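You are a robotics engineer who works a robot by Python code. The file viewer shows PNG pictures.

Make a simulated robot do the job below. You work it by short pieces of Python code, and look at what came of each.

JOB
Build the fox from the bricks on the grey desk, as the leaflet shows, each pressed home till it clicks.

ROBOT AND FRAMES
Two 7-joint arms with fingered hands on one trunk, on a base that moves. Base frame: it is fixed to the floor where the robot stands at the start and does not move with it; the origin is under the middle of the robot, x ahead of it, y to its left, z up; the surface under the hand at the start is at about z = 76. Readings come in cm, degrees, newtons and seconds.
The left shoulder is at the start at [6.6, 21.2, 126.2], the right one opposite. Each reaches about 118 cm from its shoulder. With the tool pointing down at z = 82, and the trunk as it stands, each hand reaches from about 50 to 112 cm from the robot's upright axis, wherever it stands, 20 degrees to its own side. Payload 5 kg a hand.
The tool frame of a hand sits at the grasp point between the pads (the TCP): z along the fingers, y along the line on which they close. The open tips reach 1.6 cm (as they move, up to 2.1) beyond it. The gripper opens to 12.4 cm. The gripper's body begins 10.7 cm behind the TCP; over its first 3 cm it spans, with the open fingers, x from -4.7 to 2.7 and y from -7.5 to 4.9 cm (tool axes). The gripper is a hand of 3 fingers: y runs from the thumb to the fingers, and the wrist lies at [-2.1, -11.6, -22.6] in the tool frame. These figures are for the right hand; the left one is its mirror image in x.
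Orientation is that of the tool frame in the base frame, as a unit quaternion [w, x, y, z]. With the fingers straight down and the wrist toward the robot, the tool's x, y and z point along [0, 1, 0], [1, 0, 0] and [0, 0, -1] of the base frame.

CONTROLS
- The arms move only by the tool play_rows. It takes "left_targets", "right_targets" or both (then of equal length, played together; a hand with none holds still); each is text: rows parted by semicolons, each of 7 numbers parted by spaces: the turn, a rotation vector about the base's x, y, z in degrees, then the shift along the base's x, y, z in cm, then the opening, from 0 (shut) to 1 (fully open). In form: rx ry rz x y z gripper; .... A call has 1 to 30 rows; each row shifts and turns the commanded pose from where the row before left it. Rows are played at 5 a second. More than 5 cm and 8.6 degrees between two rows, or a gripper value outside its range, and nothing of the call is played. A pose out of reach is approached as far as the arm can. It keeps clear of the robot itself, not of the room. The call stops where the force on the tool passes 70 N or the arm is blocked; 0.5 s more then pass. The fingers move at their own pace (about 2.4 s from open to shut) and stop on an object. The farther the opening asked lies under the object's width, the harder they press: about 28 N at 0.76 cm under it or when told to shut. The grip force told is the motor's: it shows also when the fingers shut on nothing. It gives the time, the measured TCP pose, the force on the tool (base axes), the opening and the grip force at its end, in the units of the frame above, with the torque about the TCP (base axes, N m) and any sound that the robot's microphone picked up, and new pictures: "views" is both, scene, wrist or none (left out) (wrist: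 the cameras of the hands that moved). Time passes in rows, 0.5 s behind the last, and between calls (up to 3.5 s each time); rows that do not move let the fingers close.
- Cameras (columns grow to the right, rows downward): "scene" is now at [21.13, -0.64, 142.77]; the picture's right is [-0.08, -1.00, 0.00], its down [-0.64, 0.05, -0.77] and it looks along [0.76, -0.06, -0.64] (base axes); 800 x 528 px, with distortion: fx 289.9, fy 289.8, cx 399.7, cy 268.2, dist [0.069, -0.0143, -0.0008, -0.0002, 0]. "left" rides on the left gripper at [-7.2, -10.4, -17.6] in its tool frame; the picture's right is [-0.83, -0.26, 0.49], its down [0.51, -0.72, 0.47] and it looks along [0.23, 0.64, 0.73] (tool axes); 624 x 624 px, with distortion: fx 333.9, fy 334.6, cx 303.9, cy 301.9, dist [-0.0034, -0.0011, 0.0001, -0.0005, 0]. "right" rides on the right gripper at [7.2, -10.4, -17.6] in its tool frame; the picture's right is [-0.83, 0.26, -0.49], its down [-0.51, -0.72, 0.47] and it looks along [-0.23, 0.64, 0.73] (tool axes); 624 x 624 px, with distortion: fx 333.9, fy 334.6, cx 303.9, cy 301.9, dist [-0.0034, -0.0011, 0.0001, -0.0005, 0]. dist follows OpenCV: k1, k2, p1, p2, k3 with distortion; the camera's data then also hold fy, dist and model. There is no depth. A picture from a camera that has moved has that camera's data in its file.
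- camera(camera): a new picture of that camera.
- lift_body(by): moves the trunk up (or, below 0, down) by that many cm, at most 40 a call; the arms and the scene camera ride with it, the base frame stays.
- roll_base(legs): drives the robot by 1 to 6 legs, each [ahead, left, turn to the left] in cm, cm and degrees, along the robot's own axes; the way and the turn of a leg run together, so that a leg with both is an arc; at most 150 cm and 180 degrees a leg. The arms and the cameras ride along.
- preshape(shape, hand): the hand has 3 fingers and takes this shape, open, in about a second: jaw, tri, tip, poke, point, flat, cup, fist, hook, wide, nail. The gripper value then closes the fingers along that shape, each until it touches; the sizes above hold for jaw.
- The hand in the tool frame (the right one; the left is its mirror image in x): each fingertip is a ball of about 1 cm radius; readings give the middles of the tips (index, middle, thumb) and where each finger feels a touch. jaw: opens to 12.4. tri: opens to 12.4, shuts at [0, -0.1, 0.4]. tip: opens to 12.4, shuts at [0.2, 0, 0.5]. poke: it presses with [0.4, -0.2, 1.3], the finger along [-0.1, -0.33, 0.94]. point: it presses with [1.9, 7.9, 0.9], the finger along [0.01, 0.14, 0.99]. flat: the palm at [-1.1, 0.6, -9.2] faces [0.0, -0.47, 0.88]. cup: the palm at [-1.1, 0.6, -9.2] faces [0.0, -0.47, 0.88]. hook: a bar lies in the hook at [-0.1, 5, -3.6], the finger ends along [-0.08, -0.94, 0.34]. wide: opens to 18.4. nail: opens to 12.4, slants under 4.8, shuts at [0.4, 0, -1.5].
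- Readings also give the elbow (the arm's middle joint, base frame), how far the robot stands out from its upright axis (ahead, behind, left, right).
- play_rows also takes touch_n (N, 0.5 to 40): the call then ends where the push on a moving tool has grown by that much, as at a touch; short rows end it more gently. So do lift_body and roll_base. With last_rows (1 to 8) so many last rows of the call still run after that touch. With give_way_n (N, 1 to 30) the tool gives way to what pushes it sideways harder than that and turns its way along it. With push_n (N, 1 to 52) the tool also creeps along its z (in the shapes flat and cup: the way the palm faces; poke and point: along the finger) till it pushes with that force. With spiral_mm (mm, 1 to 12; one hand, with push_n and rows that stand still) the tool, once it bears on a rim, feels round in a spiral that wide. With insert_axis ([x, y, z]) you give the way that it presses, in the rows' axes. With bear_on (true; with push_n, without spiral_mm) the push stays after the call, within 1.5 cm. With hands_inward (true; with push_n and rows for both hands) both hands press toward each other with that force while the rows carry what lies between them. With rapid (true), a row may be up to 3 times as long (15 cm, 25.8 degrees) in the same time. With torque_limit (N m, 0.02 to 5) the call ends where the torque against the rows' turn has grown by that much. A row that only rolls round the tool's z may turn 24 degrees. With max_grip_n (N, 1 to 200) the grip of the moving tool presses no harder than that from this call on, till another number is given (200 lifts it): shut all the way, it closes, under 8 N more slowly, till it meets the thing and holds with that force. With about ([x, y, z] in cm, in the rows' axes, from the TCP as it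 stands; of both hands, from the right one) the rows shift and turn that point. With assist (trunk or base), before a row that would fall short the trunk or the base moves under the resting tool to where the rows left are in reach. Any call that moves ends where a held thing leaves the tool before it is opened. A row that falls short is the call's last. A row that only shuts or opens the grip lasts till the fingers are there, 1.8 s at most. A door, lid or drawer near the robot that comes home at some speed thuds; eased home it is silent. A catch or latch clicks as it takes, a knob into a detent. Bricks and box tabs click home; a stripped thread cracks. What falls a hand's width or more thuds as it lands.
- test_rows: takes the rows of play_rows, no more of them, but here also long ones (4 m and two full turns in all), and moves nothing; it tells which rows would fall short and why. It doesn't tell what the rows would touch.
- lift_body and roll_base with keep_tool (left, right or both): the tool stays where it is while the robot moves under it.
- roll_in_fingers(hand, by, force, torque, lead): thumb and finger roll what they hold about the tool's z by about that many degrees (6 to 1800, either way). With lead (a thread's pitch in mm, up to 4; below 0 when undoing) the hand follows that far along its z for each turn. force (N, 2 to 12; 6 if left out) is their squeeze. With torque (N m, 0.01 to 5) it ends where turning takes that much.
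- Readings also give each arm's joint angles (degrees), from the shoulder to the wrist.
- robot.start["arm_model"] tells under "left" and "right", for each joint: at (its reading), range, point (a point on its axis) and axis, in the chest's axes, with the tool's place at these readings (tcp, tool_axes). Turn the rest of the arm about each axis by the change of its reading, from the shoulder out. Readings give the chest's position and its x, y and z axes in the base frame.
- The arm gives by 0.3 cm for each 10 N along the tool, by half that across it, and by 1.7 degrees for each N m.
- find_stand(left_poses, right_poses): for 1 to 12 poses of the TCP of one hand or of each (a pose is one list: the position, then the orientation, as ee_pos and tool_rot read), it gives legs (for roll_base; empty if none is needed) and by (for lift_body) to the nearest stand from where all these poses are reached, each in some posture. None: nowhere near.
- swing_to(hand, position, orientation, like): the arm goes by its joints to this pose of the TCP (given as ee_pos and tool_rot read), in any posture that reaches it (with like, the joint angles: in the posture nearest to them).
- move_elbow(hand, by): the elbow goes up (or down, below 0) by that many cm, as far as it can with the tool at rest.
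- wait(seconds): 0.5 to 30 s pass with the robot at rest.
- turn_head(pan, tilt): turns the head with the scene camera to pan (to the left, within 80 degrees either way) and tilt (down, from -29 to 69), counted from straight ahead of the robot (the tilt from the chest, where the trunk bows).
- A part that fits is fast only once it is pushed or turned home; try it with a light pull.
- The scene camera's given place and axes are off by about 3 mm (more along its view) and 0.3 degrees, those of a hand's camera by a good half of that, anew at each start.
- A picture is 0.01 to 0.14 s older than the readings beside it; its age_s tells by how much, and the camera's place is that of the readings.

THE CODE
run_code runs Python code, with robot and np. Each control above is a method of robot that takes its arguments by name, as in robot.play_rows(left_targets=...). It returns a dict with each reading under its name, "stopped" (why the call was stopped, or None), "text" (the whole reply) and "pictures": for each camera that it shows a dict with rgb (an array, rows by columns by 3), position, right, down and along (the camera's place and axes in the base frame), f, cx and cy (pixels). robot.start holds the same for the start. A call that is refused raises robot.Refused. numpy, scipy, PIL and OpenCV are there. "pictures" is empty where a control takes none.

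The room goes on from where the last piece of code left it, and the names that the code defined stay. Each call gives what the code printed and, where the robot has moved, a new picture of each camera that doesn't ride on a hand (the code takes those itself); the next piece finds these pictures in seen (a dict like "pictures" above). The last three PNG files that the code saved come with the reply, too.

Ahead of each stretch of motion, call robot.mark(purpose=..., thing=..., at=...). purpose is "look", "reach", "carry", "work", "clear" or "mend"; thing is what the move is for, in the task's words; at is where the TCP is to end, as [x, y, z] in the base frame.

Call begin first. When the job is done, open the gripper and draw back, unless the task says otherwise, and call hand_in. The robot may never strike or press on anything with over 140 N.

Request:
begin()

```text
The code runs in /workdir/runs/start0.
t: 0.0
left_ee_pos: [56.11, 21.65, 99.8]
left_tool_rot: [-0.001, 0.707, 0.707, 0.0]
left_contact_force: [0.0, -0.4, -0.3]
left_ft_torque: [-0.04, 0.03, 0.02]
left_width: 12.38
left_grasp_force: 0.0
left_shape: jaw
left_fingertips: [[-0.89, 7.14, 0.46], [1.54, 7.1, 0.49], [0.03, -7.2, 0.08]]
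left_joint angles: [46.9, 32.7, -12.4, 140.3, 29.4, -112.8, 35.2]
left_elbow: [25.19, 46.36, 89.6]
right_ee_pos: [59.44, -29.35, 97.95]
right_tool_rot: [0.0, 0.707, 0.708, 0.0]
right_contact_force: [0.3, -0.5, 1.0]
right_ft_torque: [0.02, 0.0, 0.02]
right_width: 12.35
right_grasp_force: 0.0
right_shape: jaw
right_fingertips: [[0.89, 7.14, 0.38], [-1.65, 7.2, 0.51], [-0.02, -7.23, 0.15]]
right_joint angles: [54.9, 65.7, -29.8, 133.9, -133.4, 83.1, -128.3]
right_elbow: [19.8, -63.76, 109.32]
trunk travel left (down, up): [-45.5, 10.9]
robot x, y, heading: [0.42, 0.07, 0.0]
stands out: [68.9, 26.0, 55.1, 73.4]
chest position: [4.84, -0.04, 127.04]
chest axes: [[0.9049, 0.0, -0.4256], [0.0, 1.0, 0.0], [0.4256, 0.0, 0.9049]]
head pan, tilt: [-4.3, 40.1]
at 0 s; pictures: scene
```

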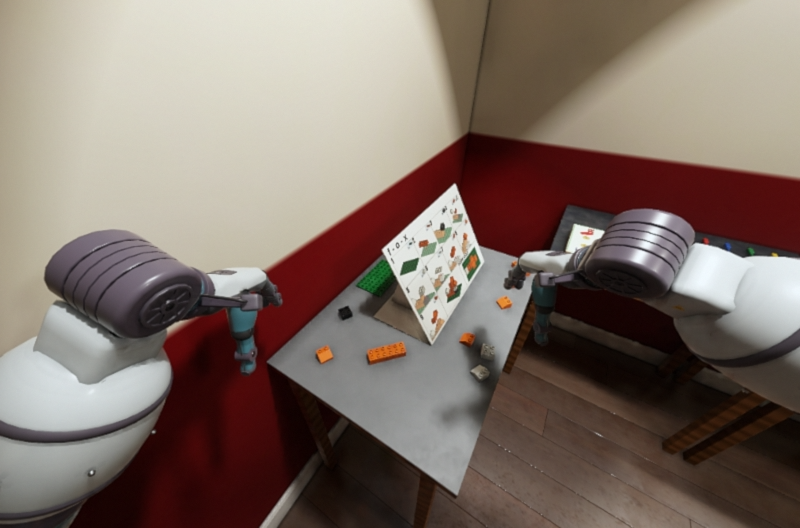

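```python
import cv2, numpy as np
from PIL import Image
print(robot.start.keys())
P={}
for c in ['scene','left','right']:
    r=robot.camera(camera=c)
    p=r['pictures'][c]; P[c]=p
    print(c,{k:v for k,v in p.items() if k!='rgb'})
def save(name,rgb,box=None,s=1):
    im=Image.fromarray(rgb)
    if box: im=im.crop(box)
    if s!=1: im=im.resize((int(im.width*s),int(im.height*s)),Image.LANCZOS)
    im.save(name)
save('s.png',P['scene']['rgb'],(260,170,560,420),4)
save('l.png',P['left']['rgb'],None,1.5)
save('r.png',P['right']['rgb'],None,1.5)
print(robot.start['arm_model'])
```

```text
dict_keys(['stopped', 'text', 't', 'left_ee_pos', 'left_tool_rot', 'left_contact_force', 'left_ft_torque', 'left_width', 'left_grasp_force', 'left_shape', 'left_fingertips', 'left_joint angles', 'left_elbow', 'right_ee_pos', 'right_tool_rot', 'right_contact_force', 'right_ft_torque', 'right_width', 'right_grasp_force', 'right_shape', 'right_fingertips', 'right_joint angles', 'right_elbow', 'trunk travel left (down, up)', 'robot x, y, heading', 'stands out', 'chest position', 'chest axes', 'head pan, tilt', 'pictures', 'arm_model'])
scene {'position': array([ 21.13,  -0.64, 142.77]), 'right': array([-0.0755, -0.9971,  0.    ]), 'down': array([-0.642 ,  0.0486, -0.7652]), 'along': array([ 0.763 , -0.0578, -0.6438]), 'f': 289.9, 'cx': 399.7, 'cy': 268.2, 'fy': 289.8, 'dist': array([ 0.069 , -0.0143, -0.0008, -0.0002,  0.    ]), 'model': 'radial', 'age_s': 0.044}
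left {'position': array([ 45.51,  14.31, 117.47]), 'right': array([-0.262, -0.829, -0.494]), 'down': array([-0.7206,  0.5086, -0.4713]), 'along': array([ 0.642 ,  0.2325, -0.7306]), 'f': 333.9, 'cx': 303.9, 'cy': 301.9, 'fy': 334.6, 'dist': array([-0.0034, -0.0011,  0.0001, -0.0005,  0.    ]), 'model': 'radial', 'age_s': 0.021}
right {'position': array([ 48.88, -22.07, 115.69]), 'right': array([ 0.2618, -0.8306,  0.4914]), 'down': array([-0.7217, -0.5065, -0.4718]), 'along': array([ 0.6408, -0.2312, -0.7321]), 'f': 333.9, 'cx': 303.9, 'cy': 301.9, 'fy': 334.6, 'dist': array([-0.0034, -0.0011,  0.0001, -0.0005,  0.    ]), 'model': 'radial', 'age_s': 0.037}
{'left': {'at': [46.88, 32.73, -12.36, 140.26, 29.44, -112.84, 35.19], 'range': [[-66.0, 170.0], [-23.0, 147.0], [-147.0, 147.0], [2.0, 144.0], [-164.0, 164.0], [-115.0, 115.0], [-172.0, 172.0]], 'point': [[2.0, 12.79, 0.0], [2.0, 21.17, 0.0], [10.81, 28.93, -8.25], [34.08, 46.39, -25.23], [37.69, 39.63, -12.83], [37.94, 23.69, 12.62], [42.81, 23.69, 10.05]], 'axis': [[0.0, -1.0, 0.0], [0.6835, 0.0, 0.7299], [-0.6141, -0.5406, 0.575], [0.2391, -0.8218, -0.5173], [-0.0086, 0.5309, -0.8474], [-0.269, -0.8174, -0.5094], [-0.8842, 0.0, 0.4671]], 'slides': [False, False, False, False, False, False, False], 'tcp': [58.01, 21.55, -2.87], 'tool_axes': [[-0.0002, 1.0, -0.0003], [0.9052, 0.0003, 0.4251], [0.4251, -0.0002, -0.9052]]}, 'right': {'at': [54.95, 65.69, -29.78, 133.88, -133.35, 83.13, -128.32], 'range': [[-66.0, 170.0], [-23.0, 147.0], [-147.0, 147.0], [2.0, 144.0], [-164.0, 164.0], [-115.0, 115.0], [-172.0, 172.0]], 'point': [[2.0, -12.8, 0.0], [2.0, -21.17, 0.0], [6.84, -34.25, -3.39], [21.24, -64.04, -9.69], [29.83, -54.88, -2.28], [41.62, -31.48, 12.4], [46.49, -31.48, 9.83]], 'axis': [[0.0, -1.0, 0.0], [-0.5743, 0.0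, -0.8186], [0.337, -0.9114, -0.2364], [-0.3623, -0.3573, 0.8609], [0.3928, 0.7791, 0.4886], [-0.3659, 0.6199, -0.6942], [0.8847, 0.0001, -0.4662]], 'slides': [False, False, False, False, False, False, False], 'tcp': [61.7, -29.35, -3.08], 'tool_axes': [[-0.0002, 1.0, -0.0002], [0.9048, 0.0002, 0.4259], [0.4259, -0.0001, -0.9048]]}}
at 0 s; pictures: s.png, l.png, r.png
```

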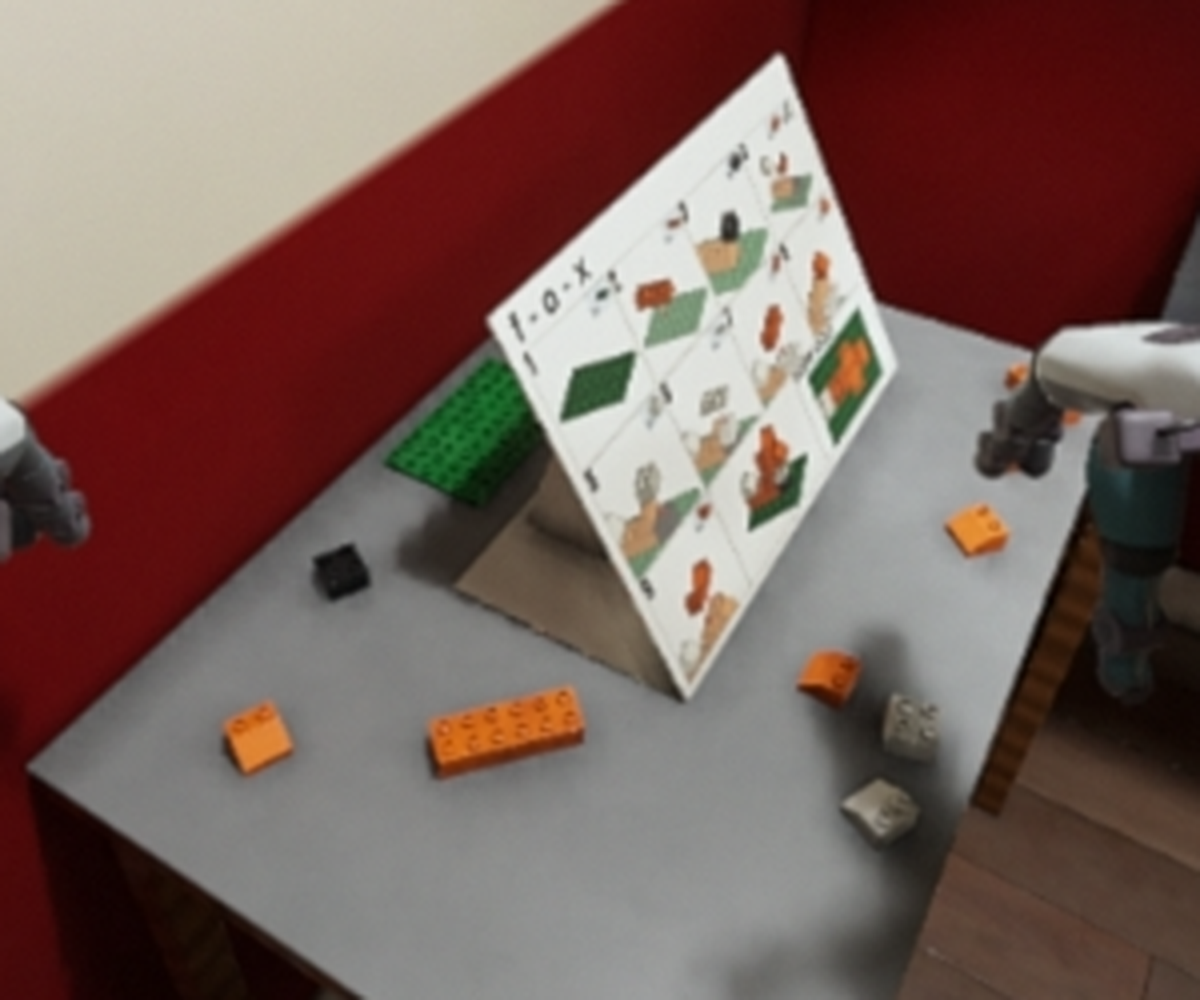

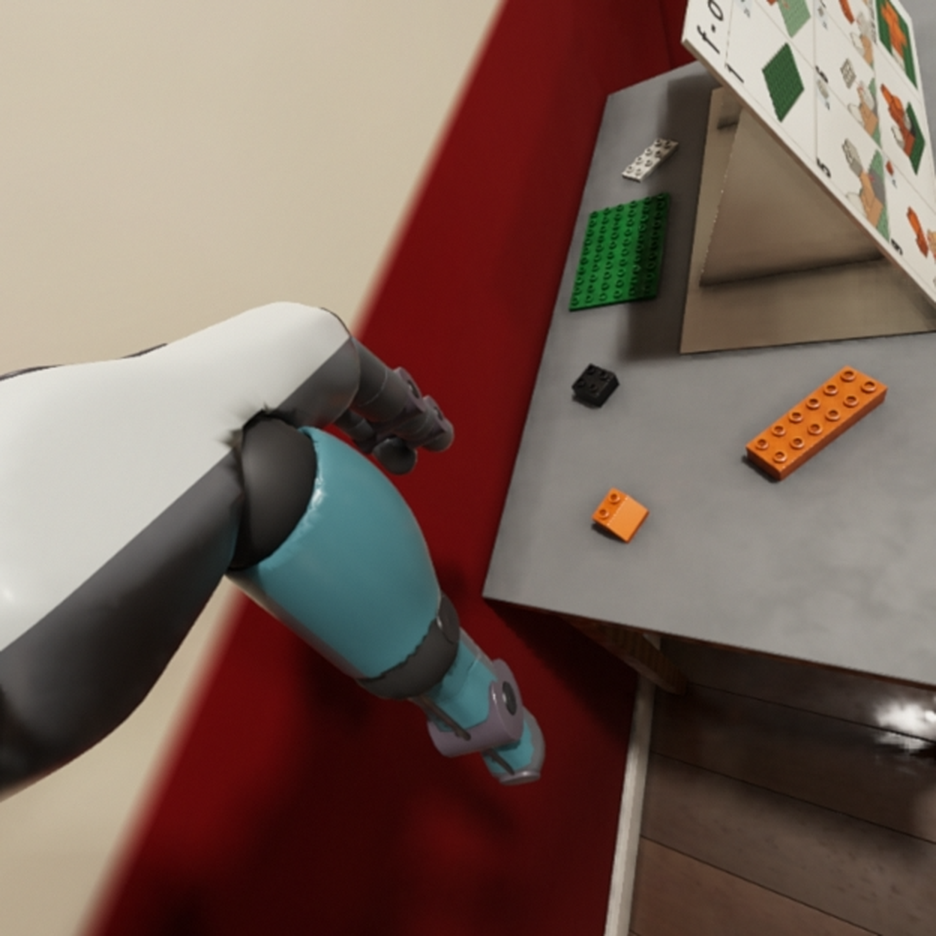

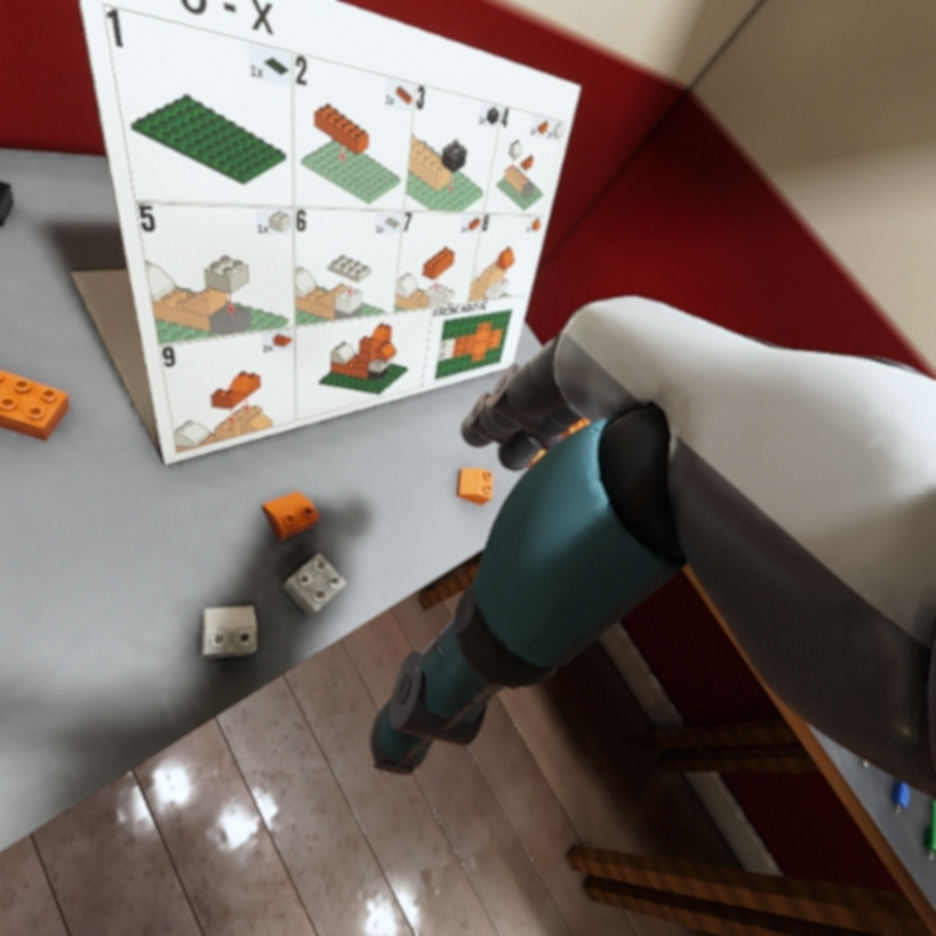

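```python
def Kd(p):
    return np.array([[p['f'],0,p['cx']],[0,p.get('fy',p['f']),p['cy']],[0,0,1.]]), np.array(p.get('dist',np.zeros(5)),float)
def Rc(p): return np.array([p['right'],p['down'],p['along']],float)
def ray(p,uv):
    K,d=Kd(p)
    uv=np.array(uv,float).reshape(-1,1,2)
    n=cv2.undistortPointsIter(uv,K,d,None,None,(cv2.TERM_CRITERIA_COUNT|cv2.TERM_CRITERIA_EPS,50,1e-9)).reshape(-1,2)
    v=np.c_[n,np.ones(len(n))]@Rc(p)
    return v/np.linalg.norm(v,axis=1,keepdims=True)
def onz(p,uv,z):
    v=ray(p,uv); o=np.array(p['position'])
    return o+v*((z-o[2])/v[:,2])[:,None]
def proj(p,X):
    X=np.array(X,float).reshape(-1,3)
    c=(X-np.array(p['position']))@Rc(p).T
    K,d=Kd(p)
    x=c[:,0]/c[:,2]; y=c[:,1]/c[:,2]; r2=x*x+y*y
    k=1+d[0]*r2+d[1]*r2**2+d[4]*r2**3
    xd=x*k+2*d[2]*x*y+d[3]*(r2+2*x*x); yd=y*k+d[2]*(r2+2*y*y)+2*d[3]*x*y
    uv=np.c_[K[0,0]*xd+K[0,2],K[1,1]*yd+K[1,2]]
    uv[(c[:,2]<=0)|(r2>4)]=-1e4
    return uv
def tri(obs):
    A=np.zeros((3,3));b=np.zeros(3)
    for p,uv in obs:
        v=ray(p,uv)[0];o=np.array(p['position']);M=np.eye(3)-np.outer(v,v);A+=M;b+=M@o
    X=np.linalg.solve(A,b)
    return X,[np.round(proj(p,X)[0]-uv,1) for p,uv in obs]
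def warp(p,O,U,V,w,h,s):
    # O top-left, U right unit, V down unit, w,h cm, s px/cm
    jj,ii=np.meshgrid(np.arange(int(w*s))/s,np.arange(int(h*s))/s)
    X=np.array(O,float)+jj[...,None]*np.array(U,float)+ii[...,None]*np.array(V,float)
    uv=proj(p,X.reshape(-1,3)).reshape(jj.shape+(2,)).astype(np.float32)
    return cv2.remap(p['rgb'],uv[...,0],uv[...,1],cv2.INTER_CUBIC)
S,L,R_=P['scene'],P['left'],P['right']
def s4(u,v): return (260+(u+.5)/4-.5,170+(v+.5)/4-.5)
def h15(u,v): return ((u+.5)/1.5-.5,(v+.5)/1.5-.5)
print('desk corner',tri([(S,s4(28,768)),(L,h15(483,597))]))
print('leaf BL',tri([(S,s4(687,699)),(R_,h15(166,464))]))
print('leaf TR',tri([(S,s4(780,54)),(R_,h15(581,86))]))
print('leaf TL',tri([(S,s4(488,320)),(L,h15(683,41))]))
print('leaf BR',tri([(S,s4(899,365)),(R_,h15(513,368))]))
print('plate corner',tri([(S,s4(387,463)),(L,h15(570,309))]))
print('plate corner2',tri([(S,s4(475,505)),(L,h15(657,297))]))
print('stand corner',tri([(S,s4(455,588)),(L,h15(680,352))]), tri([(S,s4(455,588)),(R_,h15(72,272))]))
print('desk corners',onz(S,[(457,496),(268,362),(533,270),(482,246)],76))
print('desk far corner',onz(L,[h15(609,94)],76))
```

```text
desk corner (array([63.32959064, 28.34065936, 79.77244873]), [array([-0.3,  0.1]), array([ 0.4, -0.4])])
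leaf BL (array([ 67.22484908, -12.79825457,  76.2291135 ]), [array([0.3, 0.5]), array([ 0.2, -1.3])])
leaf TR (array([110.50659954, -25.42531973, 102.55955643]), [array([ 0.1, -0.1]), array([-0.1,  0.1])])
leaf TL (array([ 75.40488979,  -0.64451833, 102.56244825]), [array([0.4, 1. ]), array([-2.4, -2.2])])
leaf BR (array([103.76586586, -38.67771322,  74.50932122]), [array([-0.1,  0.2]), array([ 0.3, -0.2])])
plate corner (array([91.78577345,  8.35763217, 76.3117326 ]), [array([0.1, 0.7]), array([-0.9, -1.1])])
plate corner2 (array([84.35535121,  1.17730447, 78.12182305]), [array([0. , 1.3]), array([-1.3, -2.3])])
stand corner (array([77.38188423,  2.8500817 , 77.01735381]), [array([-0.1,  0.6]), array([-0.5, -1.3])]) (array([78.49972599,  2.87766088, 75.99874743]), [array([ 0., -0.]), array([0., 0.])])
desk corners [[ 35.35650095 -12.15788013  76.        ]
 [ 65.73712332  29.62724789  76.        ]
 [ 95.73258607 -53.13525683  76.        ]
 [111.2716368  -39.74495095  76.        ]]
desk far corner [[127.78506727 -15.1707711   76.        ]]
at 0 s; pictures: none, as the robot has not moved
```

```python
BL=np.array([67.3,-12.8,76.1]); TL=np.array([75.4,-0.64,102.56]); TR=np.array([110.5,-25.43,102.56])
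U=(TR-TL); W=np.linalg.norm(U); U/=W; V=BL-TL; V-=U*(V@U); H=np.linalg.norm(V); V/=H
print(U,V,W,H,np.degrees(np.arctan2(U[1],U[0])))
im=warp(R_,TL-U-V,U,V,W+2,H+2,34); Image.fromarray(im).save('leaf.png')
# top-down, desk aligned: right = U, down = toward front
Fd=np.array([U[1],-U[0],0]); 
O=np.array([65.7,29.6,76])-U*8-Fd*8
ims=[warp(p,O,U,Fd,95,68,8) for p in (S,L,R_)]
Image.fromarray(np.vstack([np.hstack(ims[:2]),np.hstack([ims[2],ims[2]*0])])).save('top.png')
```

```text
[ 0.8168195  -0.57689332  0.        ] [-0.27878272 -0.39472664 -0.87548334] 42.971549890596215 30.22330509227157 -35.23233052550488
at 0 s; pictures: leaf.png, top.png
```

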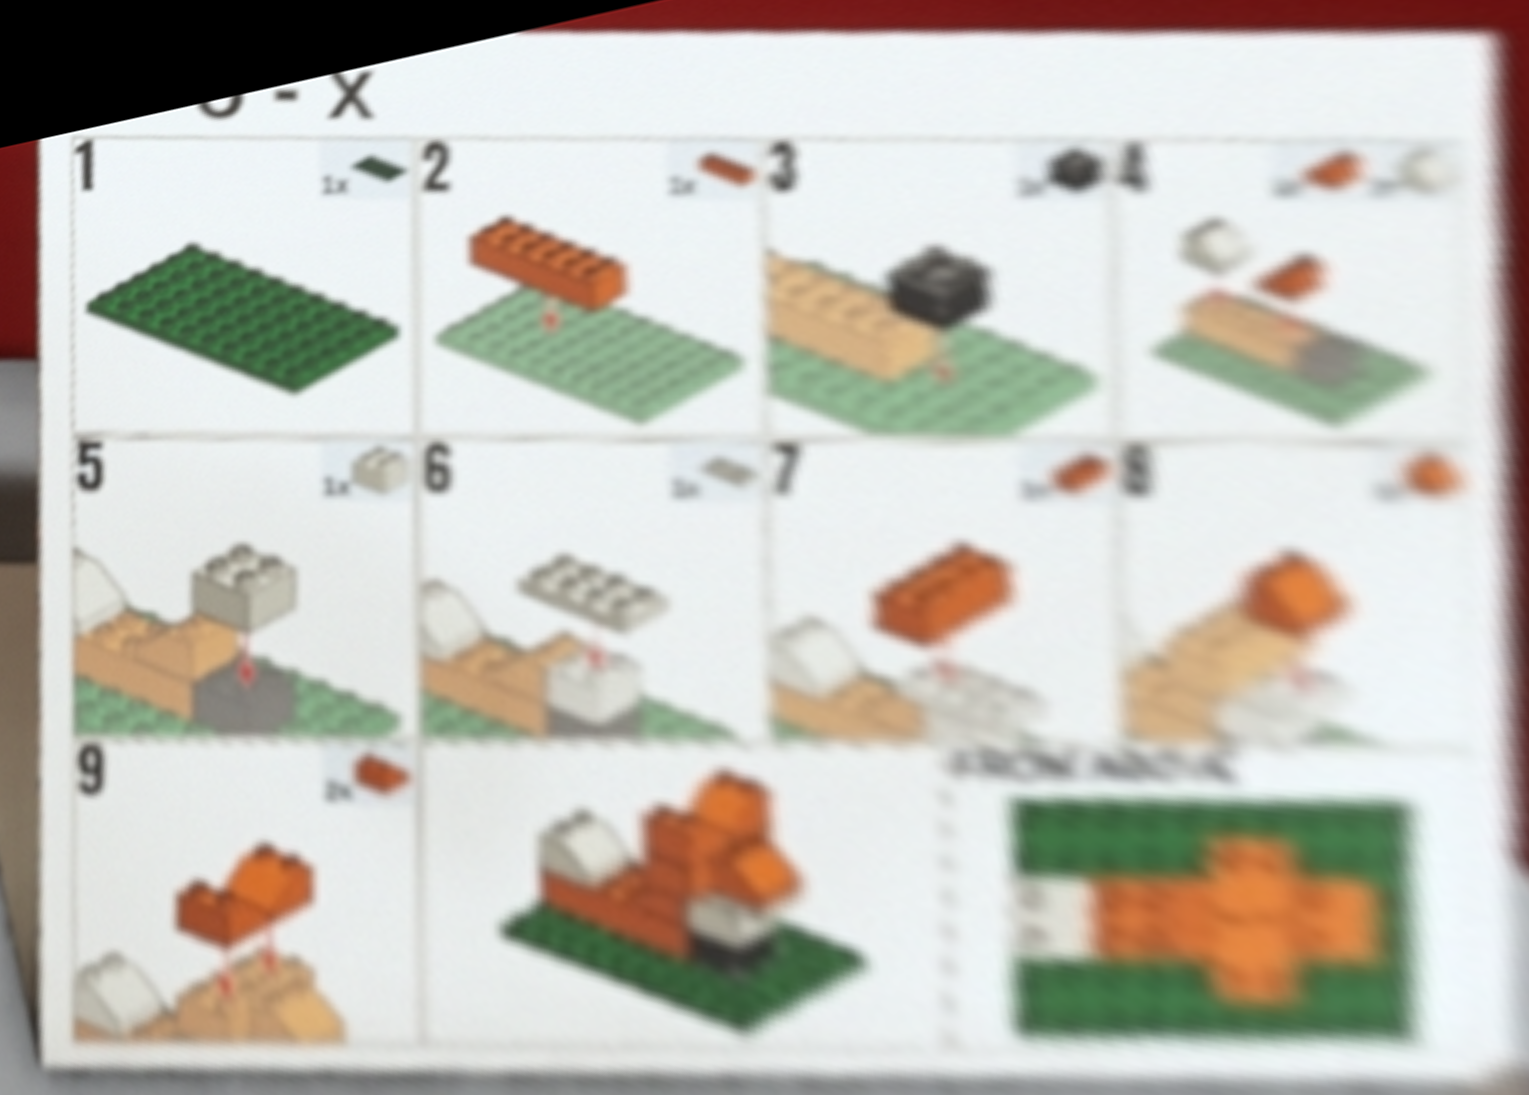

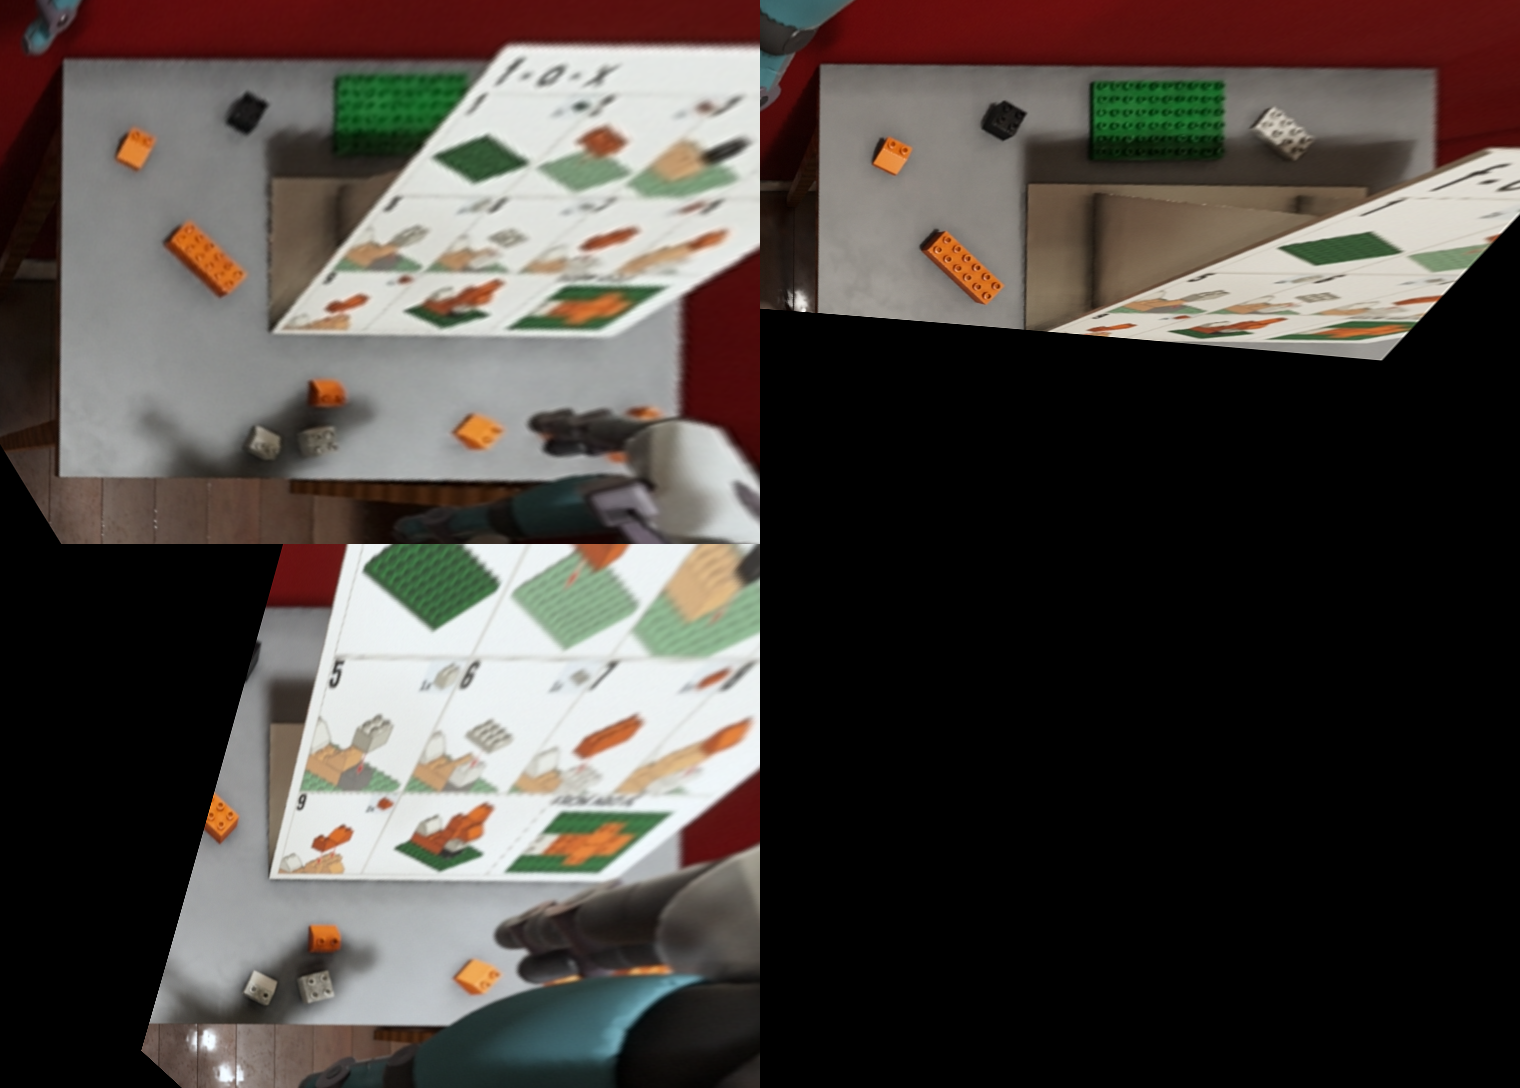

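```python
C0=np.array([65.7,29.6,0.])
def dk(X):
    X=np.array(X,float).reshape(-1,3); return np.round(np.c_[(X-C0)@U,(X-C0)@Fd,X[:,2]],1)
def wd(u,f,z): return C0+u*U+f*Fd+np.array([0,0,z])
save('s.png',S['rgb'],(200,330,560,528),4)
save('s2.png',S['rgb'],(460,180,800,528),3)
print('baseboard L',dk(onz(L,[h15(657,690),h15(630,930)],0)),dk(onz(L,[h15(640,680),h15(606,930)],8)))
print('baseboard S',dk(onz(S,[(349,424),(272,526)],0)))
print('right baseboard S',dk(onz(S,[(553,330),(660,366),(720,385)],0)))
print('other desk',dk(onz(S,[(567,205),(550,250),(799,252)],76)))
print('other legs',dk(onz(S,[(668,450),(690,462)],0)))
print('own legs',dk(onz(S,[(328,465),(507,372)],0)))
print('robot',dk([0.42,0.07,0]))
# red/white border line of the wall
for z in (90,100,105,110):
    print(z,dk(onz(S,[(468,133),(275,267),(799,180)],z)).tolist(),dk(onz(L,[h15(500,5),h15(365,320),h15(90,930)],z)).tolist())
```

```text
baseboard L [[  0.4   1.    0. ]
 [-38.9   0.6   0. ]] [[  0.9  -0.7   8. ]
 [-38.3  -1.4   8. ]]
baseboard S [[ 18.8   0.6   0. ]
 [-22.   -1.7   0. ]]
right baseboard S [[124.4  72.    0. ]
 [128.3 122.5   0. ]
 [130.8 145.9   0. ]]
other desk [[128.7  53.3  76. ]
 [ 87.6  53.1  76. ]
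 [129.3 126.6  76. ]]
other legs [[ 82.2 122.5   0. ]
 [ 81.5 129.5   0. ]]
own legs [[ 2.   3.1  0. ]
 [82.4 56.1  0. ]]
robot [[-36.3  61.8   0. ]]
90 [[166.1, -11.8, 90.0], [17.3, -12.1, 90.0], [162.1, 125.8, 90.0]] [[86.3, -13.9, 90.0], [23.0, -13.7, 90.0], [-29.4, -15.1, 90.0]]
100 [[131.1, -0.0, 100.0], [10.4, -0.2, 100.0], [127.7, 111.5, 100.0]] [[52.1, -0.1, 100.0], [11.8, 0.1, 100.0], [-21.5, -0.8, 100.0]]
105 [[113.5, 5.9, 105.0], [7.0, 5.7, 105.0], [110.6, 104.4, 105.0]] [[35.0, 6.9, 105.0], [6.3, 6.9, 105.0], [-17.5, 6.3, 105.0]]
110 [[96.0, 11.8, 110.0], [3.6, 11.6, 110.0], [93.4, 97.2, 110.0]] [[17.9, 13.8, 110.0], [0.7, 13.8, 110.0], [-13.6, 13.5, 110.0]]
at 0 s; pictures: s.png, s2.png
```

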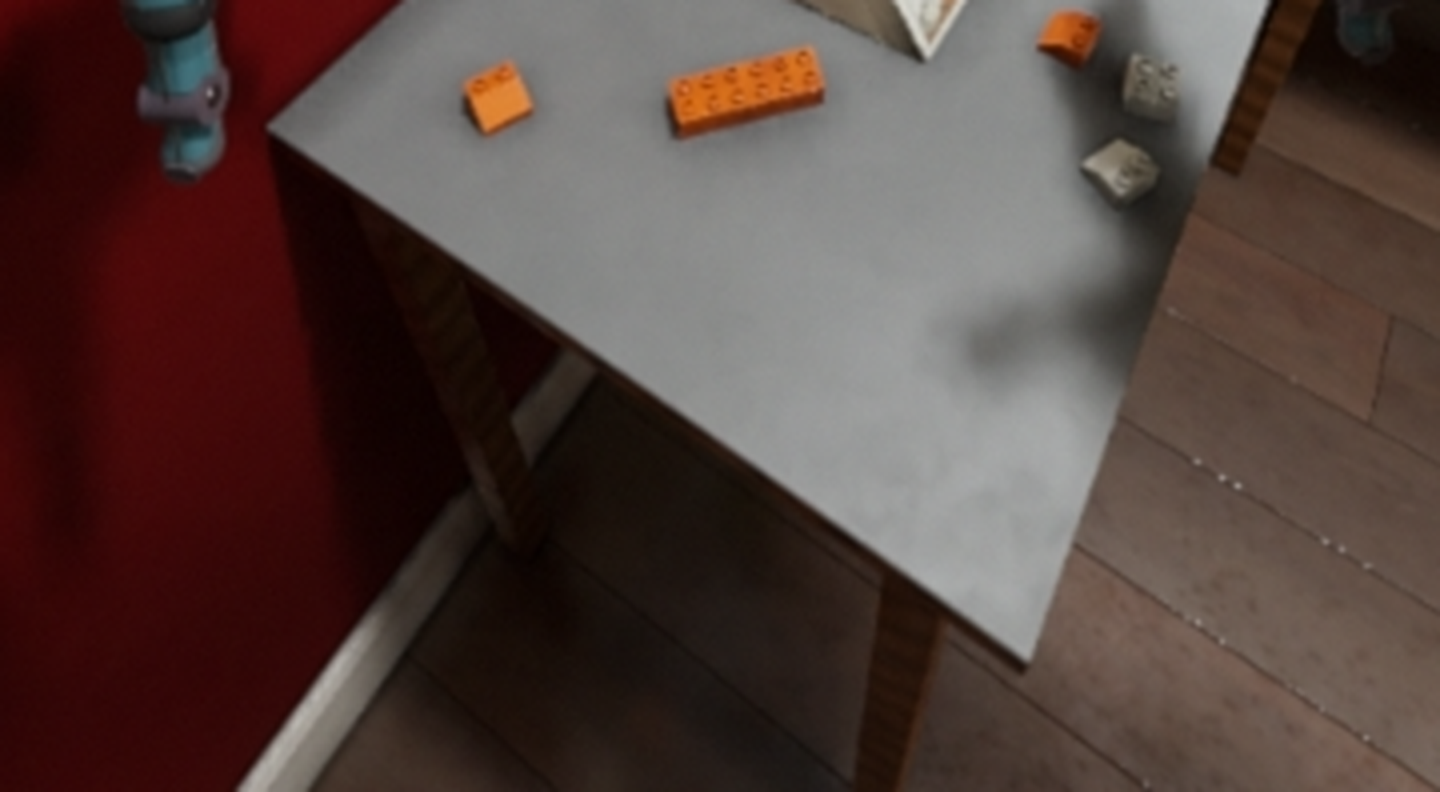

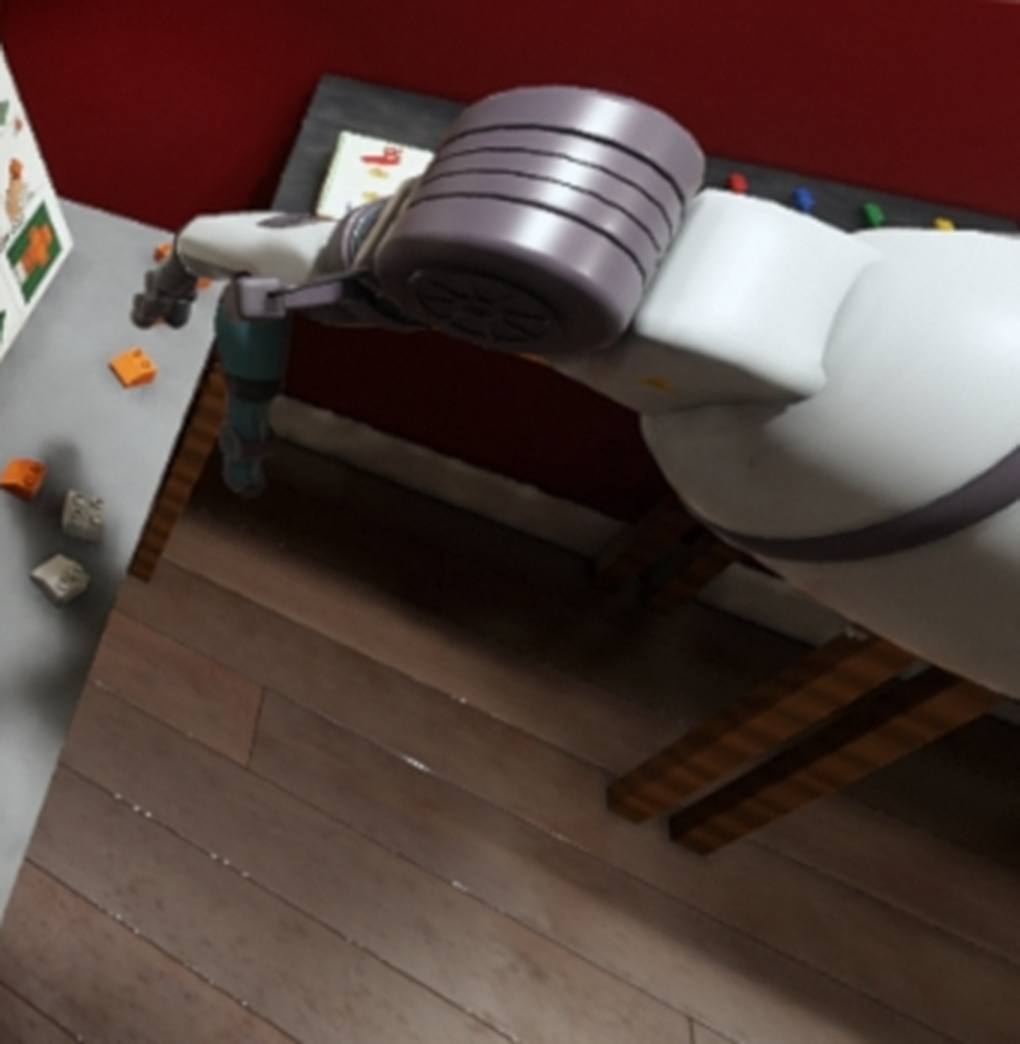

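```python
import time
def shot(c,n=1):
    acc=None
    for i in range(n):
        r=robot.camera(camera=c); p=r['pictures'][c]
        acc=p['rgb'].astype(np.float32) if acc is None else acc+p['rgb']
    p=dict(p); p['f32']=acc/n; p['rgb']=np.clip(acc/n+.5,0,255).astype(np.uint8); p['t']=r.get('t')
    return p
t0=time.time()
R0=shot('right',6); L0=shot('left',4); S0=shot('scene',4)
print(time.time()-t0, R0['t'])
def deconv(img,sig,it=15):
    x=img.copy()+1; y=img+1
    for i in range(it):
        x*=cv2.GaussianBlur(y/np.maximum(cv2.GaussianBlur(x,(0,0),sig),1e-3),(0,0),sig)
    return np.clip(x-1,0,255)
Rd=dict(R0); Rd['rgb']=deconv(R0['f32'],1.0,25).astype(np.uint8)
im=warp(Rd,TL-U-V,U,V,W+2,H+2,34); Image.fromarray(im).save('leaf.png')
save('r.png',Rd['rgb'],(120,290,350,450),6)
save('l.png',L0['rgb'],(360,70,610,380),4)
```

```text
9.780940532684326 None
at 0 s; pictures: leaf.png, r.png, l.png
```

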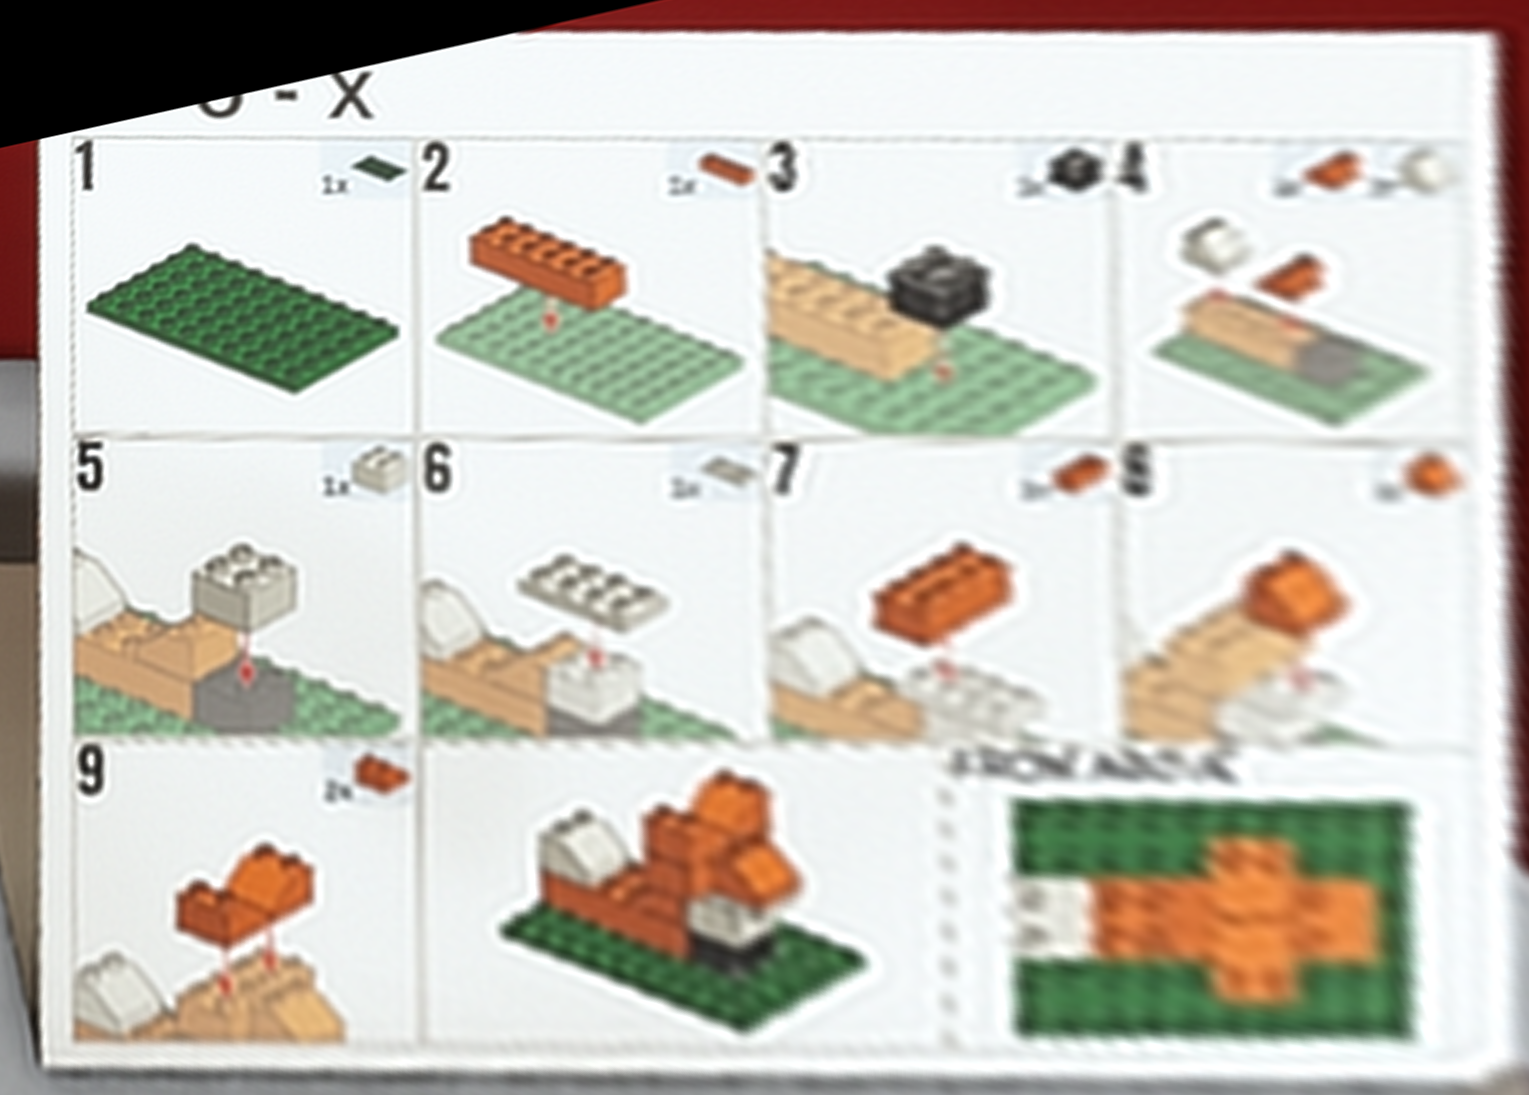

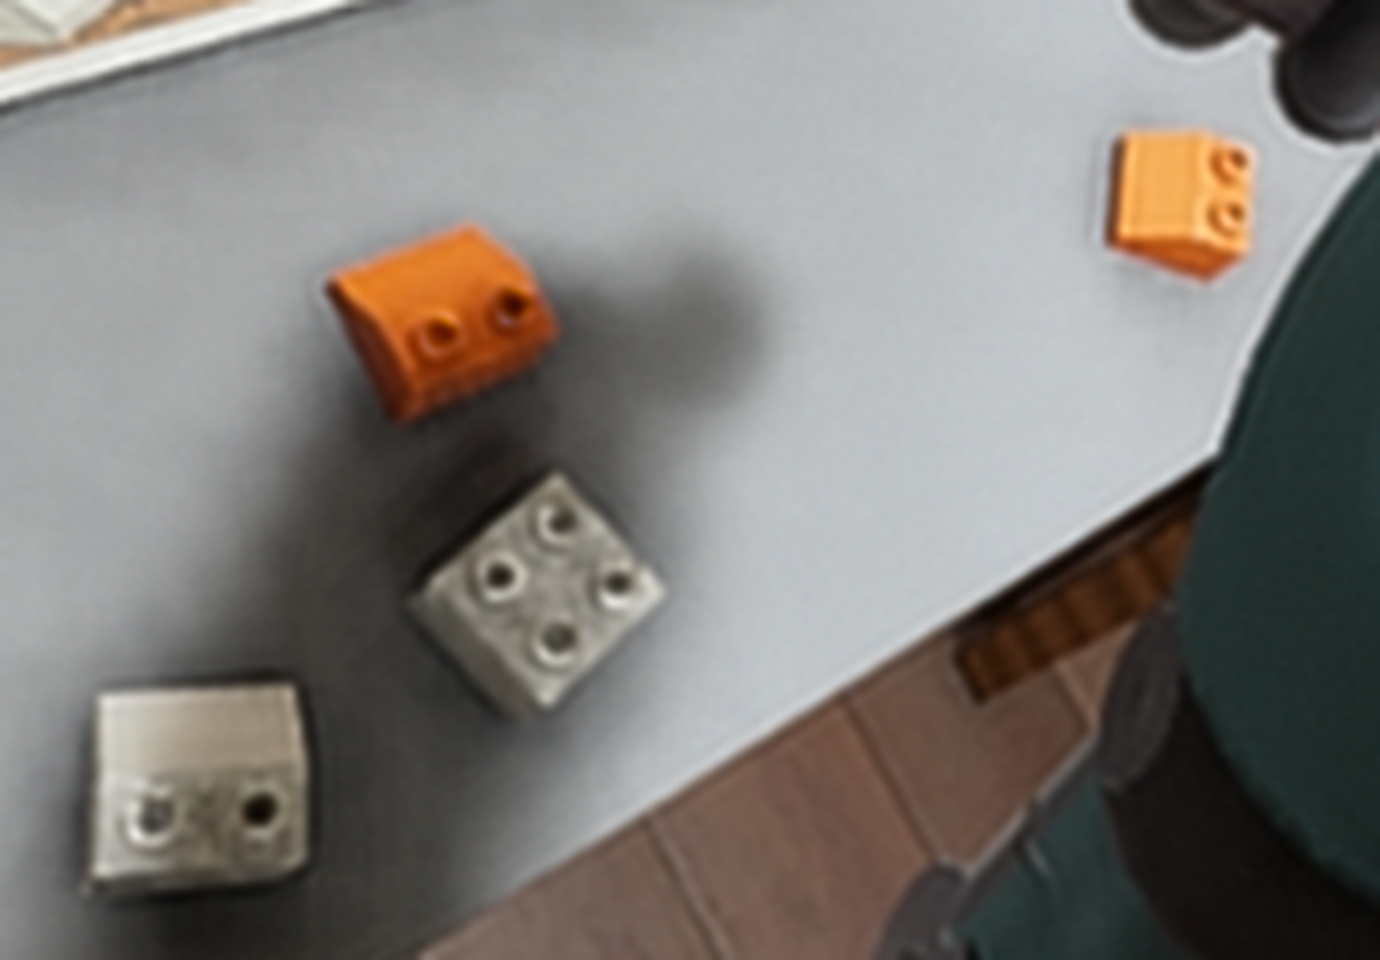

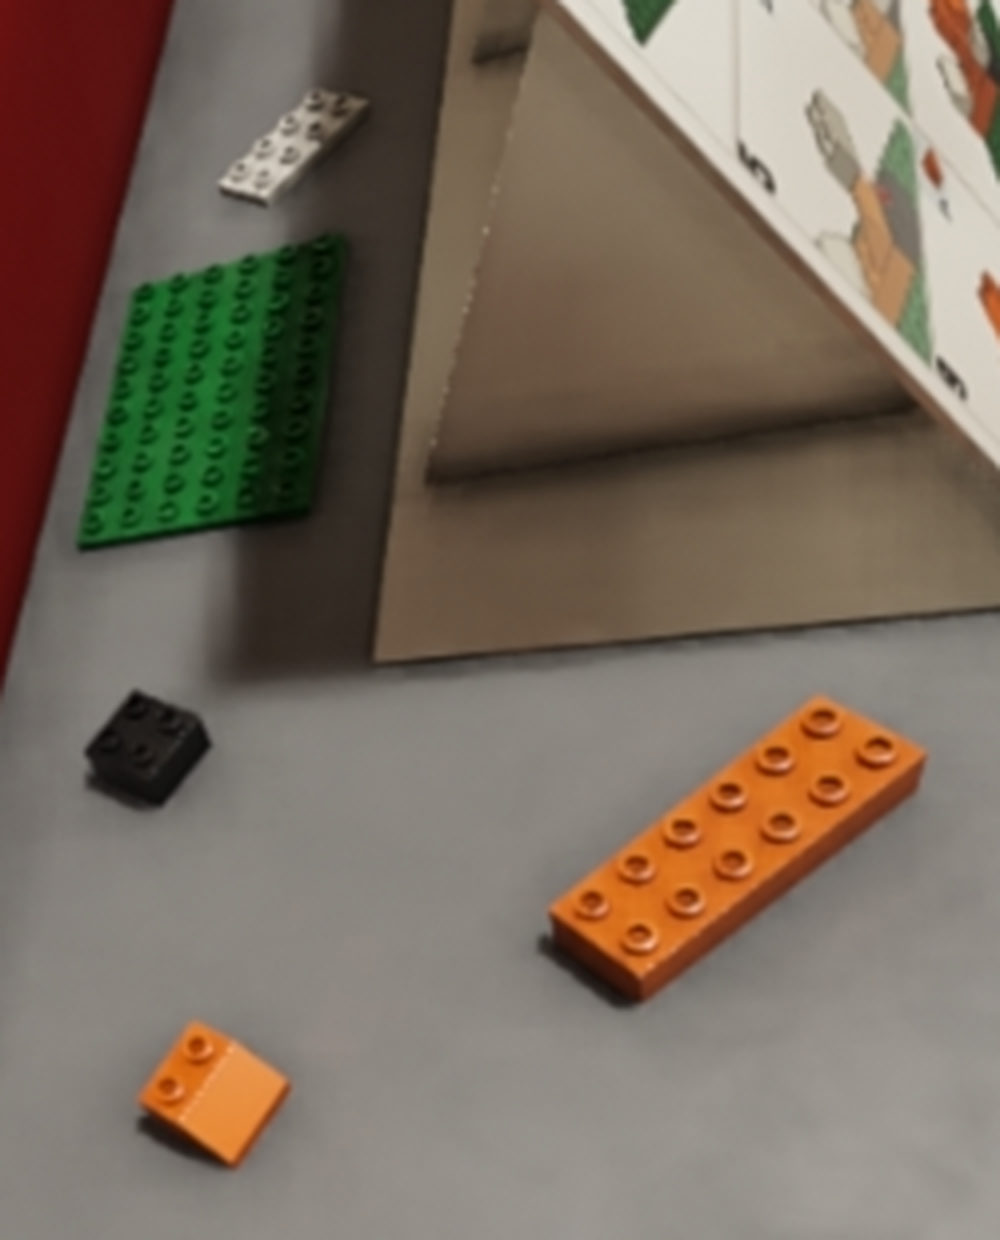

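```python
from scipy.optimize import least_squares
from scipy.spatial.transform import Rotation as Rot
def z2(o,s): return lambda u,v:(o[0]+(u+.5)/s-.5,o[1]+(v+.5)/s-.5)
l4=z2((360,70),4)
def Rz(a): c,s=np.cos(np.radians(a)),np.sin(np.radians(a)); return np.array([[c,-s,0],[s,c,0],[0,0,1.]])
top=[(550,912),(820,695),(928,753),(643,978)]; bot=[(555,943),(643,1001),(920,787)]
studs=[(592,902),(637,865),(683,830),(729,793),(775,757),(822,719),(640,936),(687,899),(733,861),(781,824),(829,787),(877,749)]
def f(x):
    cx,cy,yaw,p,h,hs=x
    M=[(-3*p,p,h),(3*p,p,h),(3*p,-p,h),(-3*p,-p,h),(-3*p,p,0),(-3*p,-p,0),(3*p,-p,0)]
    M+=[((i-2.5)*p,.5*p,h+hs) for i in range(6)]+[((i-2.5)*p,-.5*p,h+hs) for i in range(6)]
    X=np.array(M)@Rz(yaw).T+[cx,cy,76]
    return (proj(L0,X)-np.array([l4(*q) for q in top+bot+studs])).ravel()
r=least_squares(f,[65,0,-80,1.6,1.9,.3]); print(r.x,np.abs(r.fun).max())
# base plate
pts=[(79,540),(134,289),(347,232),(306,508)]
for z in (76.3,76.64):
    X=onz(L0,[l4(*q) for q in pts],z); print(dk(X).tolist(),[round(np.linalg.norm(X[i]-X[(i+1)%4]),2) for i in range(4)])
pts=[(218,181),(314,88),(369,100),(268,197)]
X=onz(L0,[l4(*q) for q in pts],76.64); print(dk(X).tolist(),[round(np.linalg.norm(X[i]-X[(i+1)%4]),2) for i in range(4)])
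save('a.png',deconv(L0['f32'],.8,10).astype(np.uint8),(370,165,450,215),14)
save('b.png',deconv(L0['f32'],.8,10).astype(np.uint8),(400,80,470,130),14)
print('strut',dk(onz(L0,[l4(427,483),l4(472,64),l4(918,408)],76.2)))
# strut top on plane u=const
v=ray(L0,l4(545,15))[0];o=L0['position'];u0=dk(onz(L0,[l4(427,483)],76.2))[0,0]
t=(u0-(o-C0)@U)/(v@U);print(dk(o+t*v))
r=robot.test_rows(left_targets="0 0 0 10 -10 0 1"); print(r)
```

```text
[ 64.59960395  -0.71752489 -78.20691795   1.59342304   1.7383444
   0.41478563] 1.2307243018066174
[[33.6, 2.4, 76.3], [49.4, 2.3, 76.3], [49.3, 12.0, 76.3], [33.2, 11.9, 76.3]] [np.float64(15.84), np.float64(9.7), np.float64(16.12), np.float64(9.51)]
[[33.2, 2.5, 76.6], [48.9, 2.4, 76.6], [48.9, 12.1, 76.6], [32.9, 12.0, 76.6]] [np.float64(15.71), np.float64(9.62), np.float64(15.98), np.float64(9.43)]
[[55.3, 5.6, 76.6], [60.3, 9.5, 76.6], [57.9, 12.2, 76.6], [52.9, 8.2, 76.6]] [np.float64(6.33), np.float64(3.56), np.float64(6.37), np.float64(3.53)]
strut [[33.6 16.2 76.2]
 [58.8 16.4 76.2]
 [33.3 30.6 76.2]]
[[33.6 21.2 92.6]]
{'stopped': None, 'text': 'every row is in reach\nleft fingertips at the last pose, as now bent (base frame): [[73.2, 10.7, 99.4], [73.2, 13.2, 99.3], [58.9, 11.6, 99.6]]', 'every row is in reach': '', 'left fingertips at the last pose, as now bent (base frame)': [[73.2, 10.7, 99.4], [73.2, 13.2, 99.3], [58.9, 11.6, 99.6]], 'pictures': {}}
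at 0 s; pictures: scene, a.png, b.png
```

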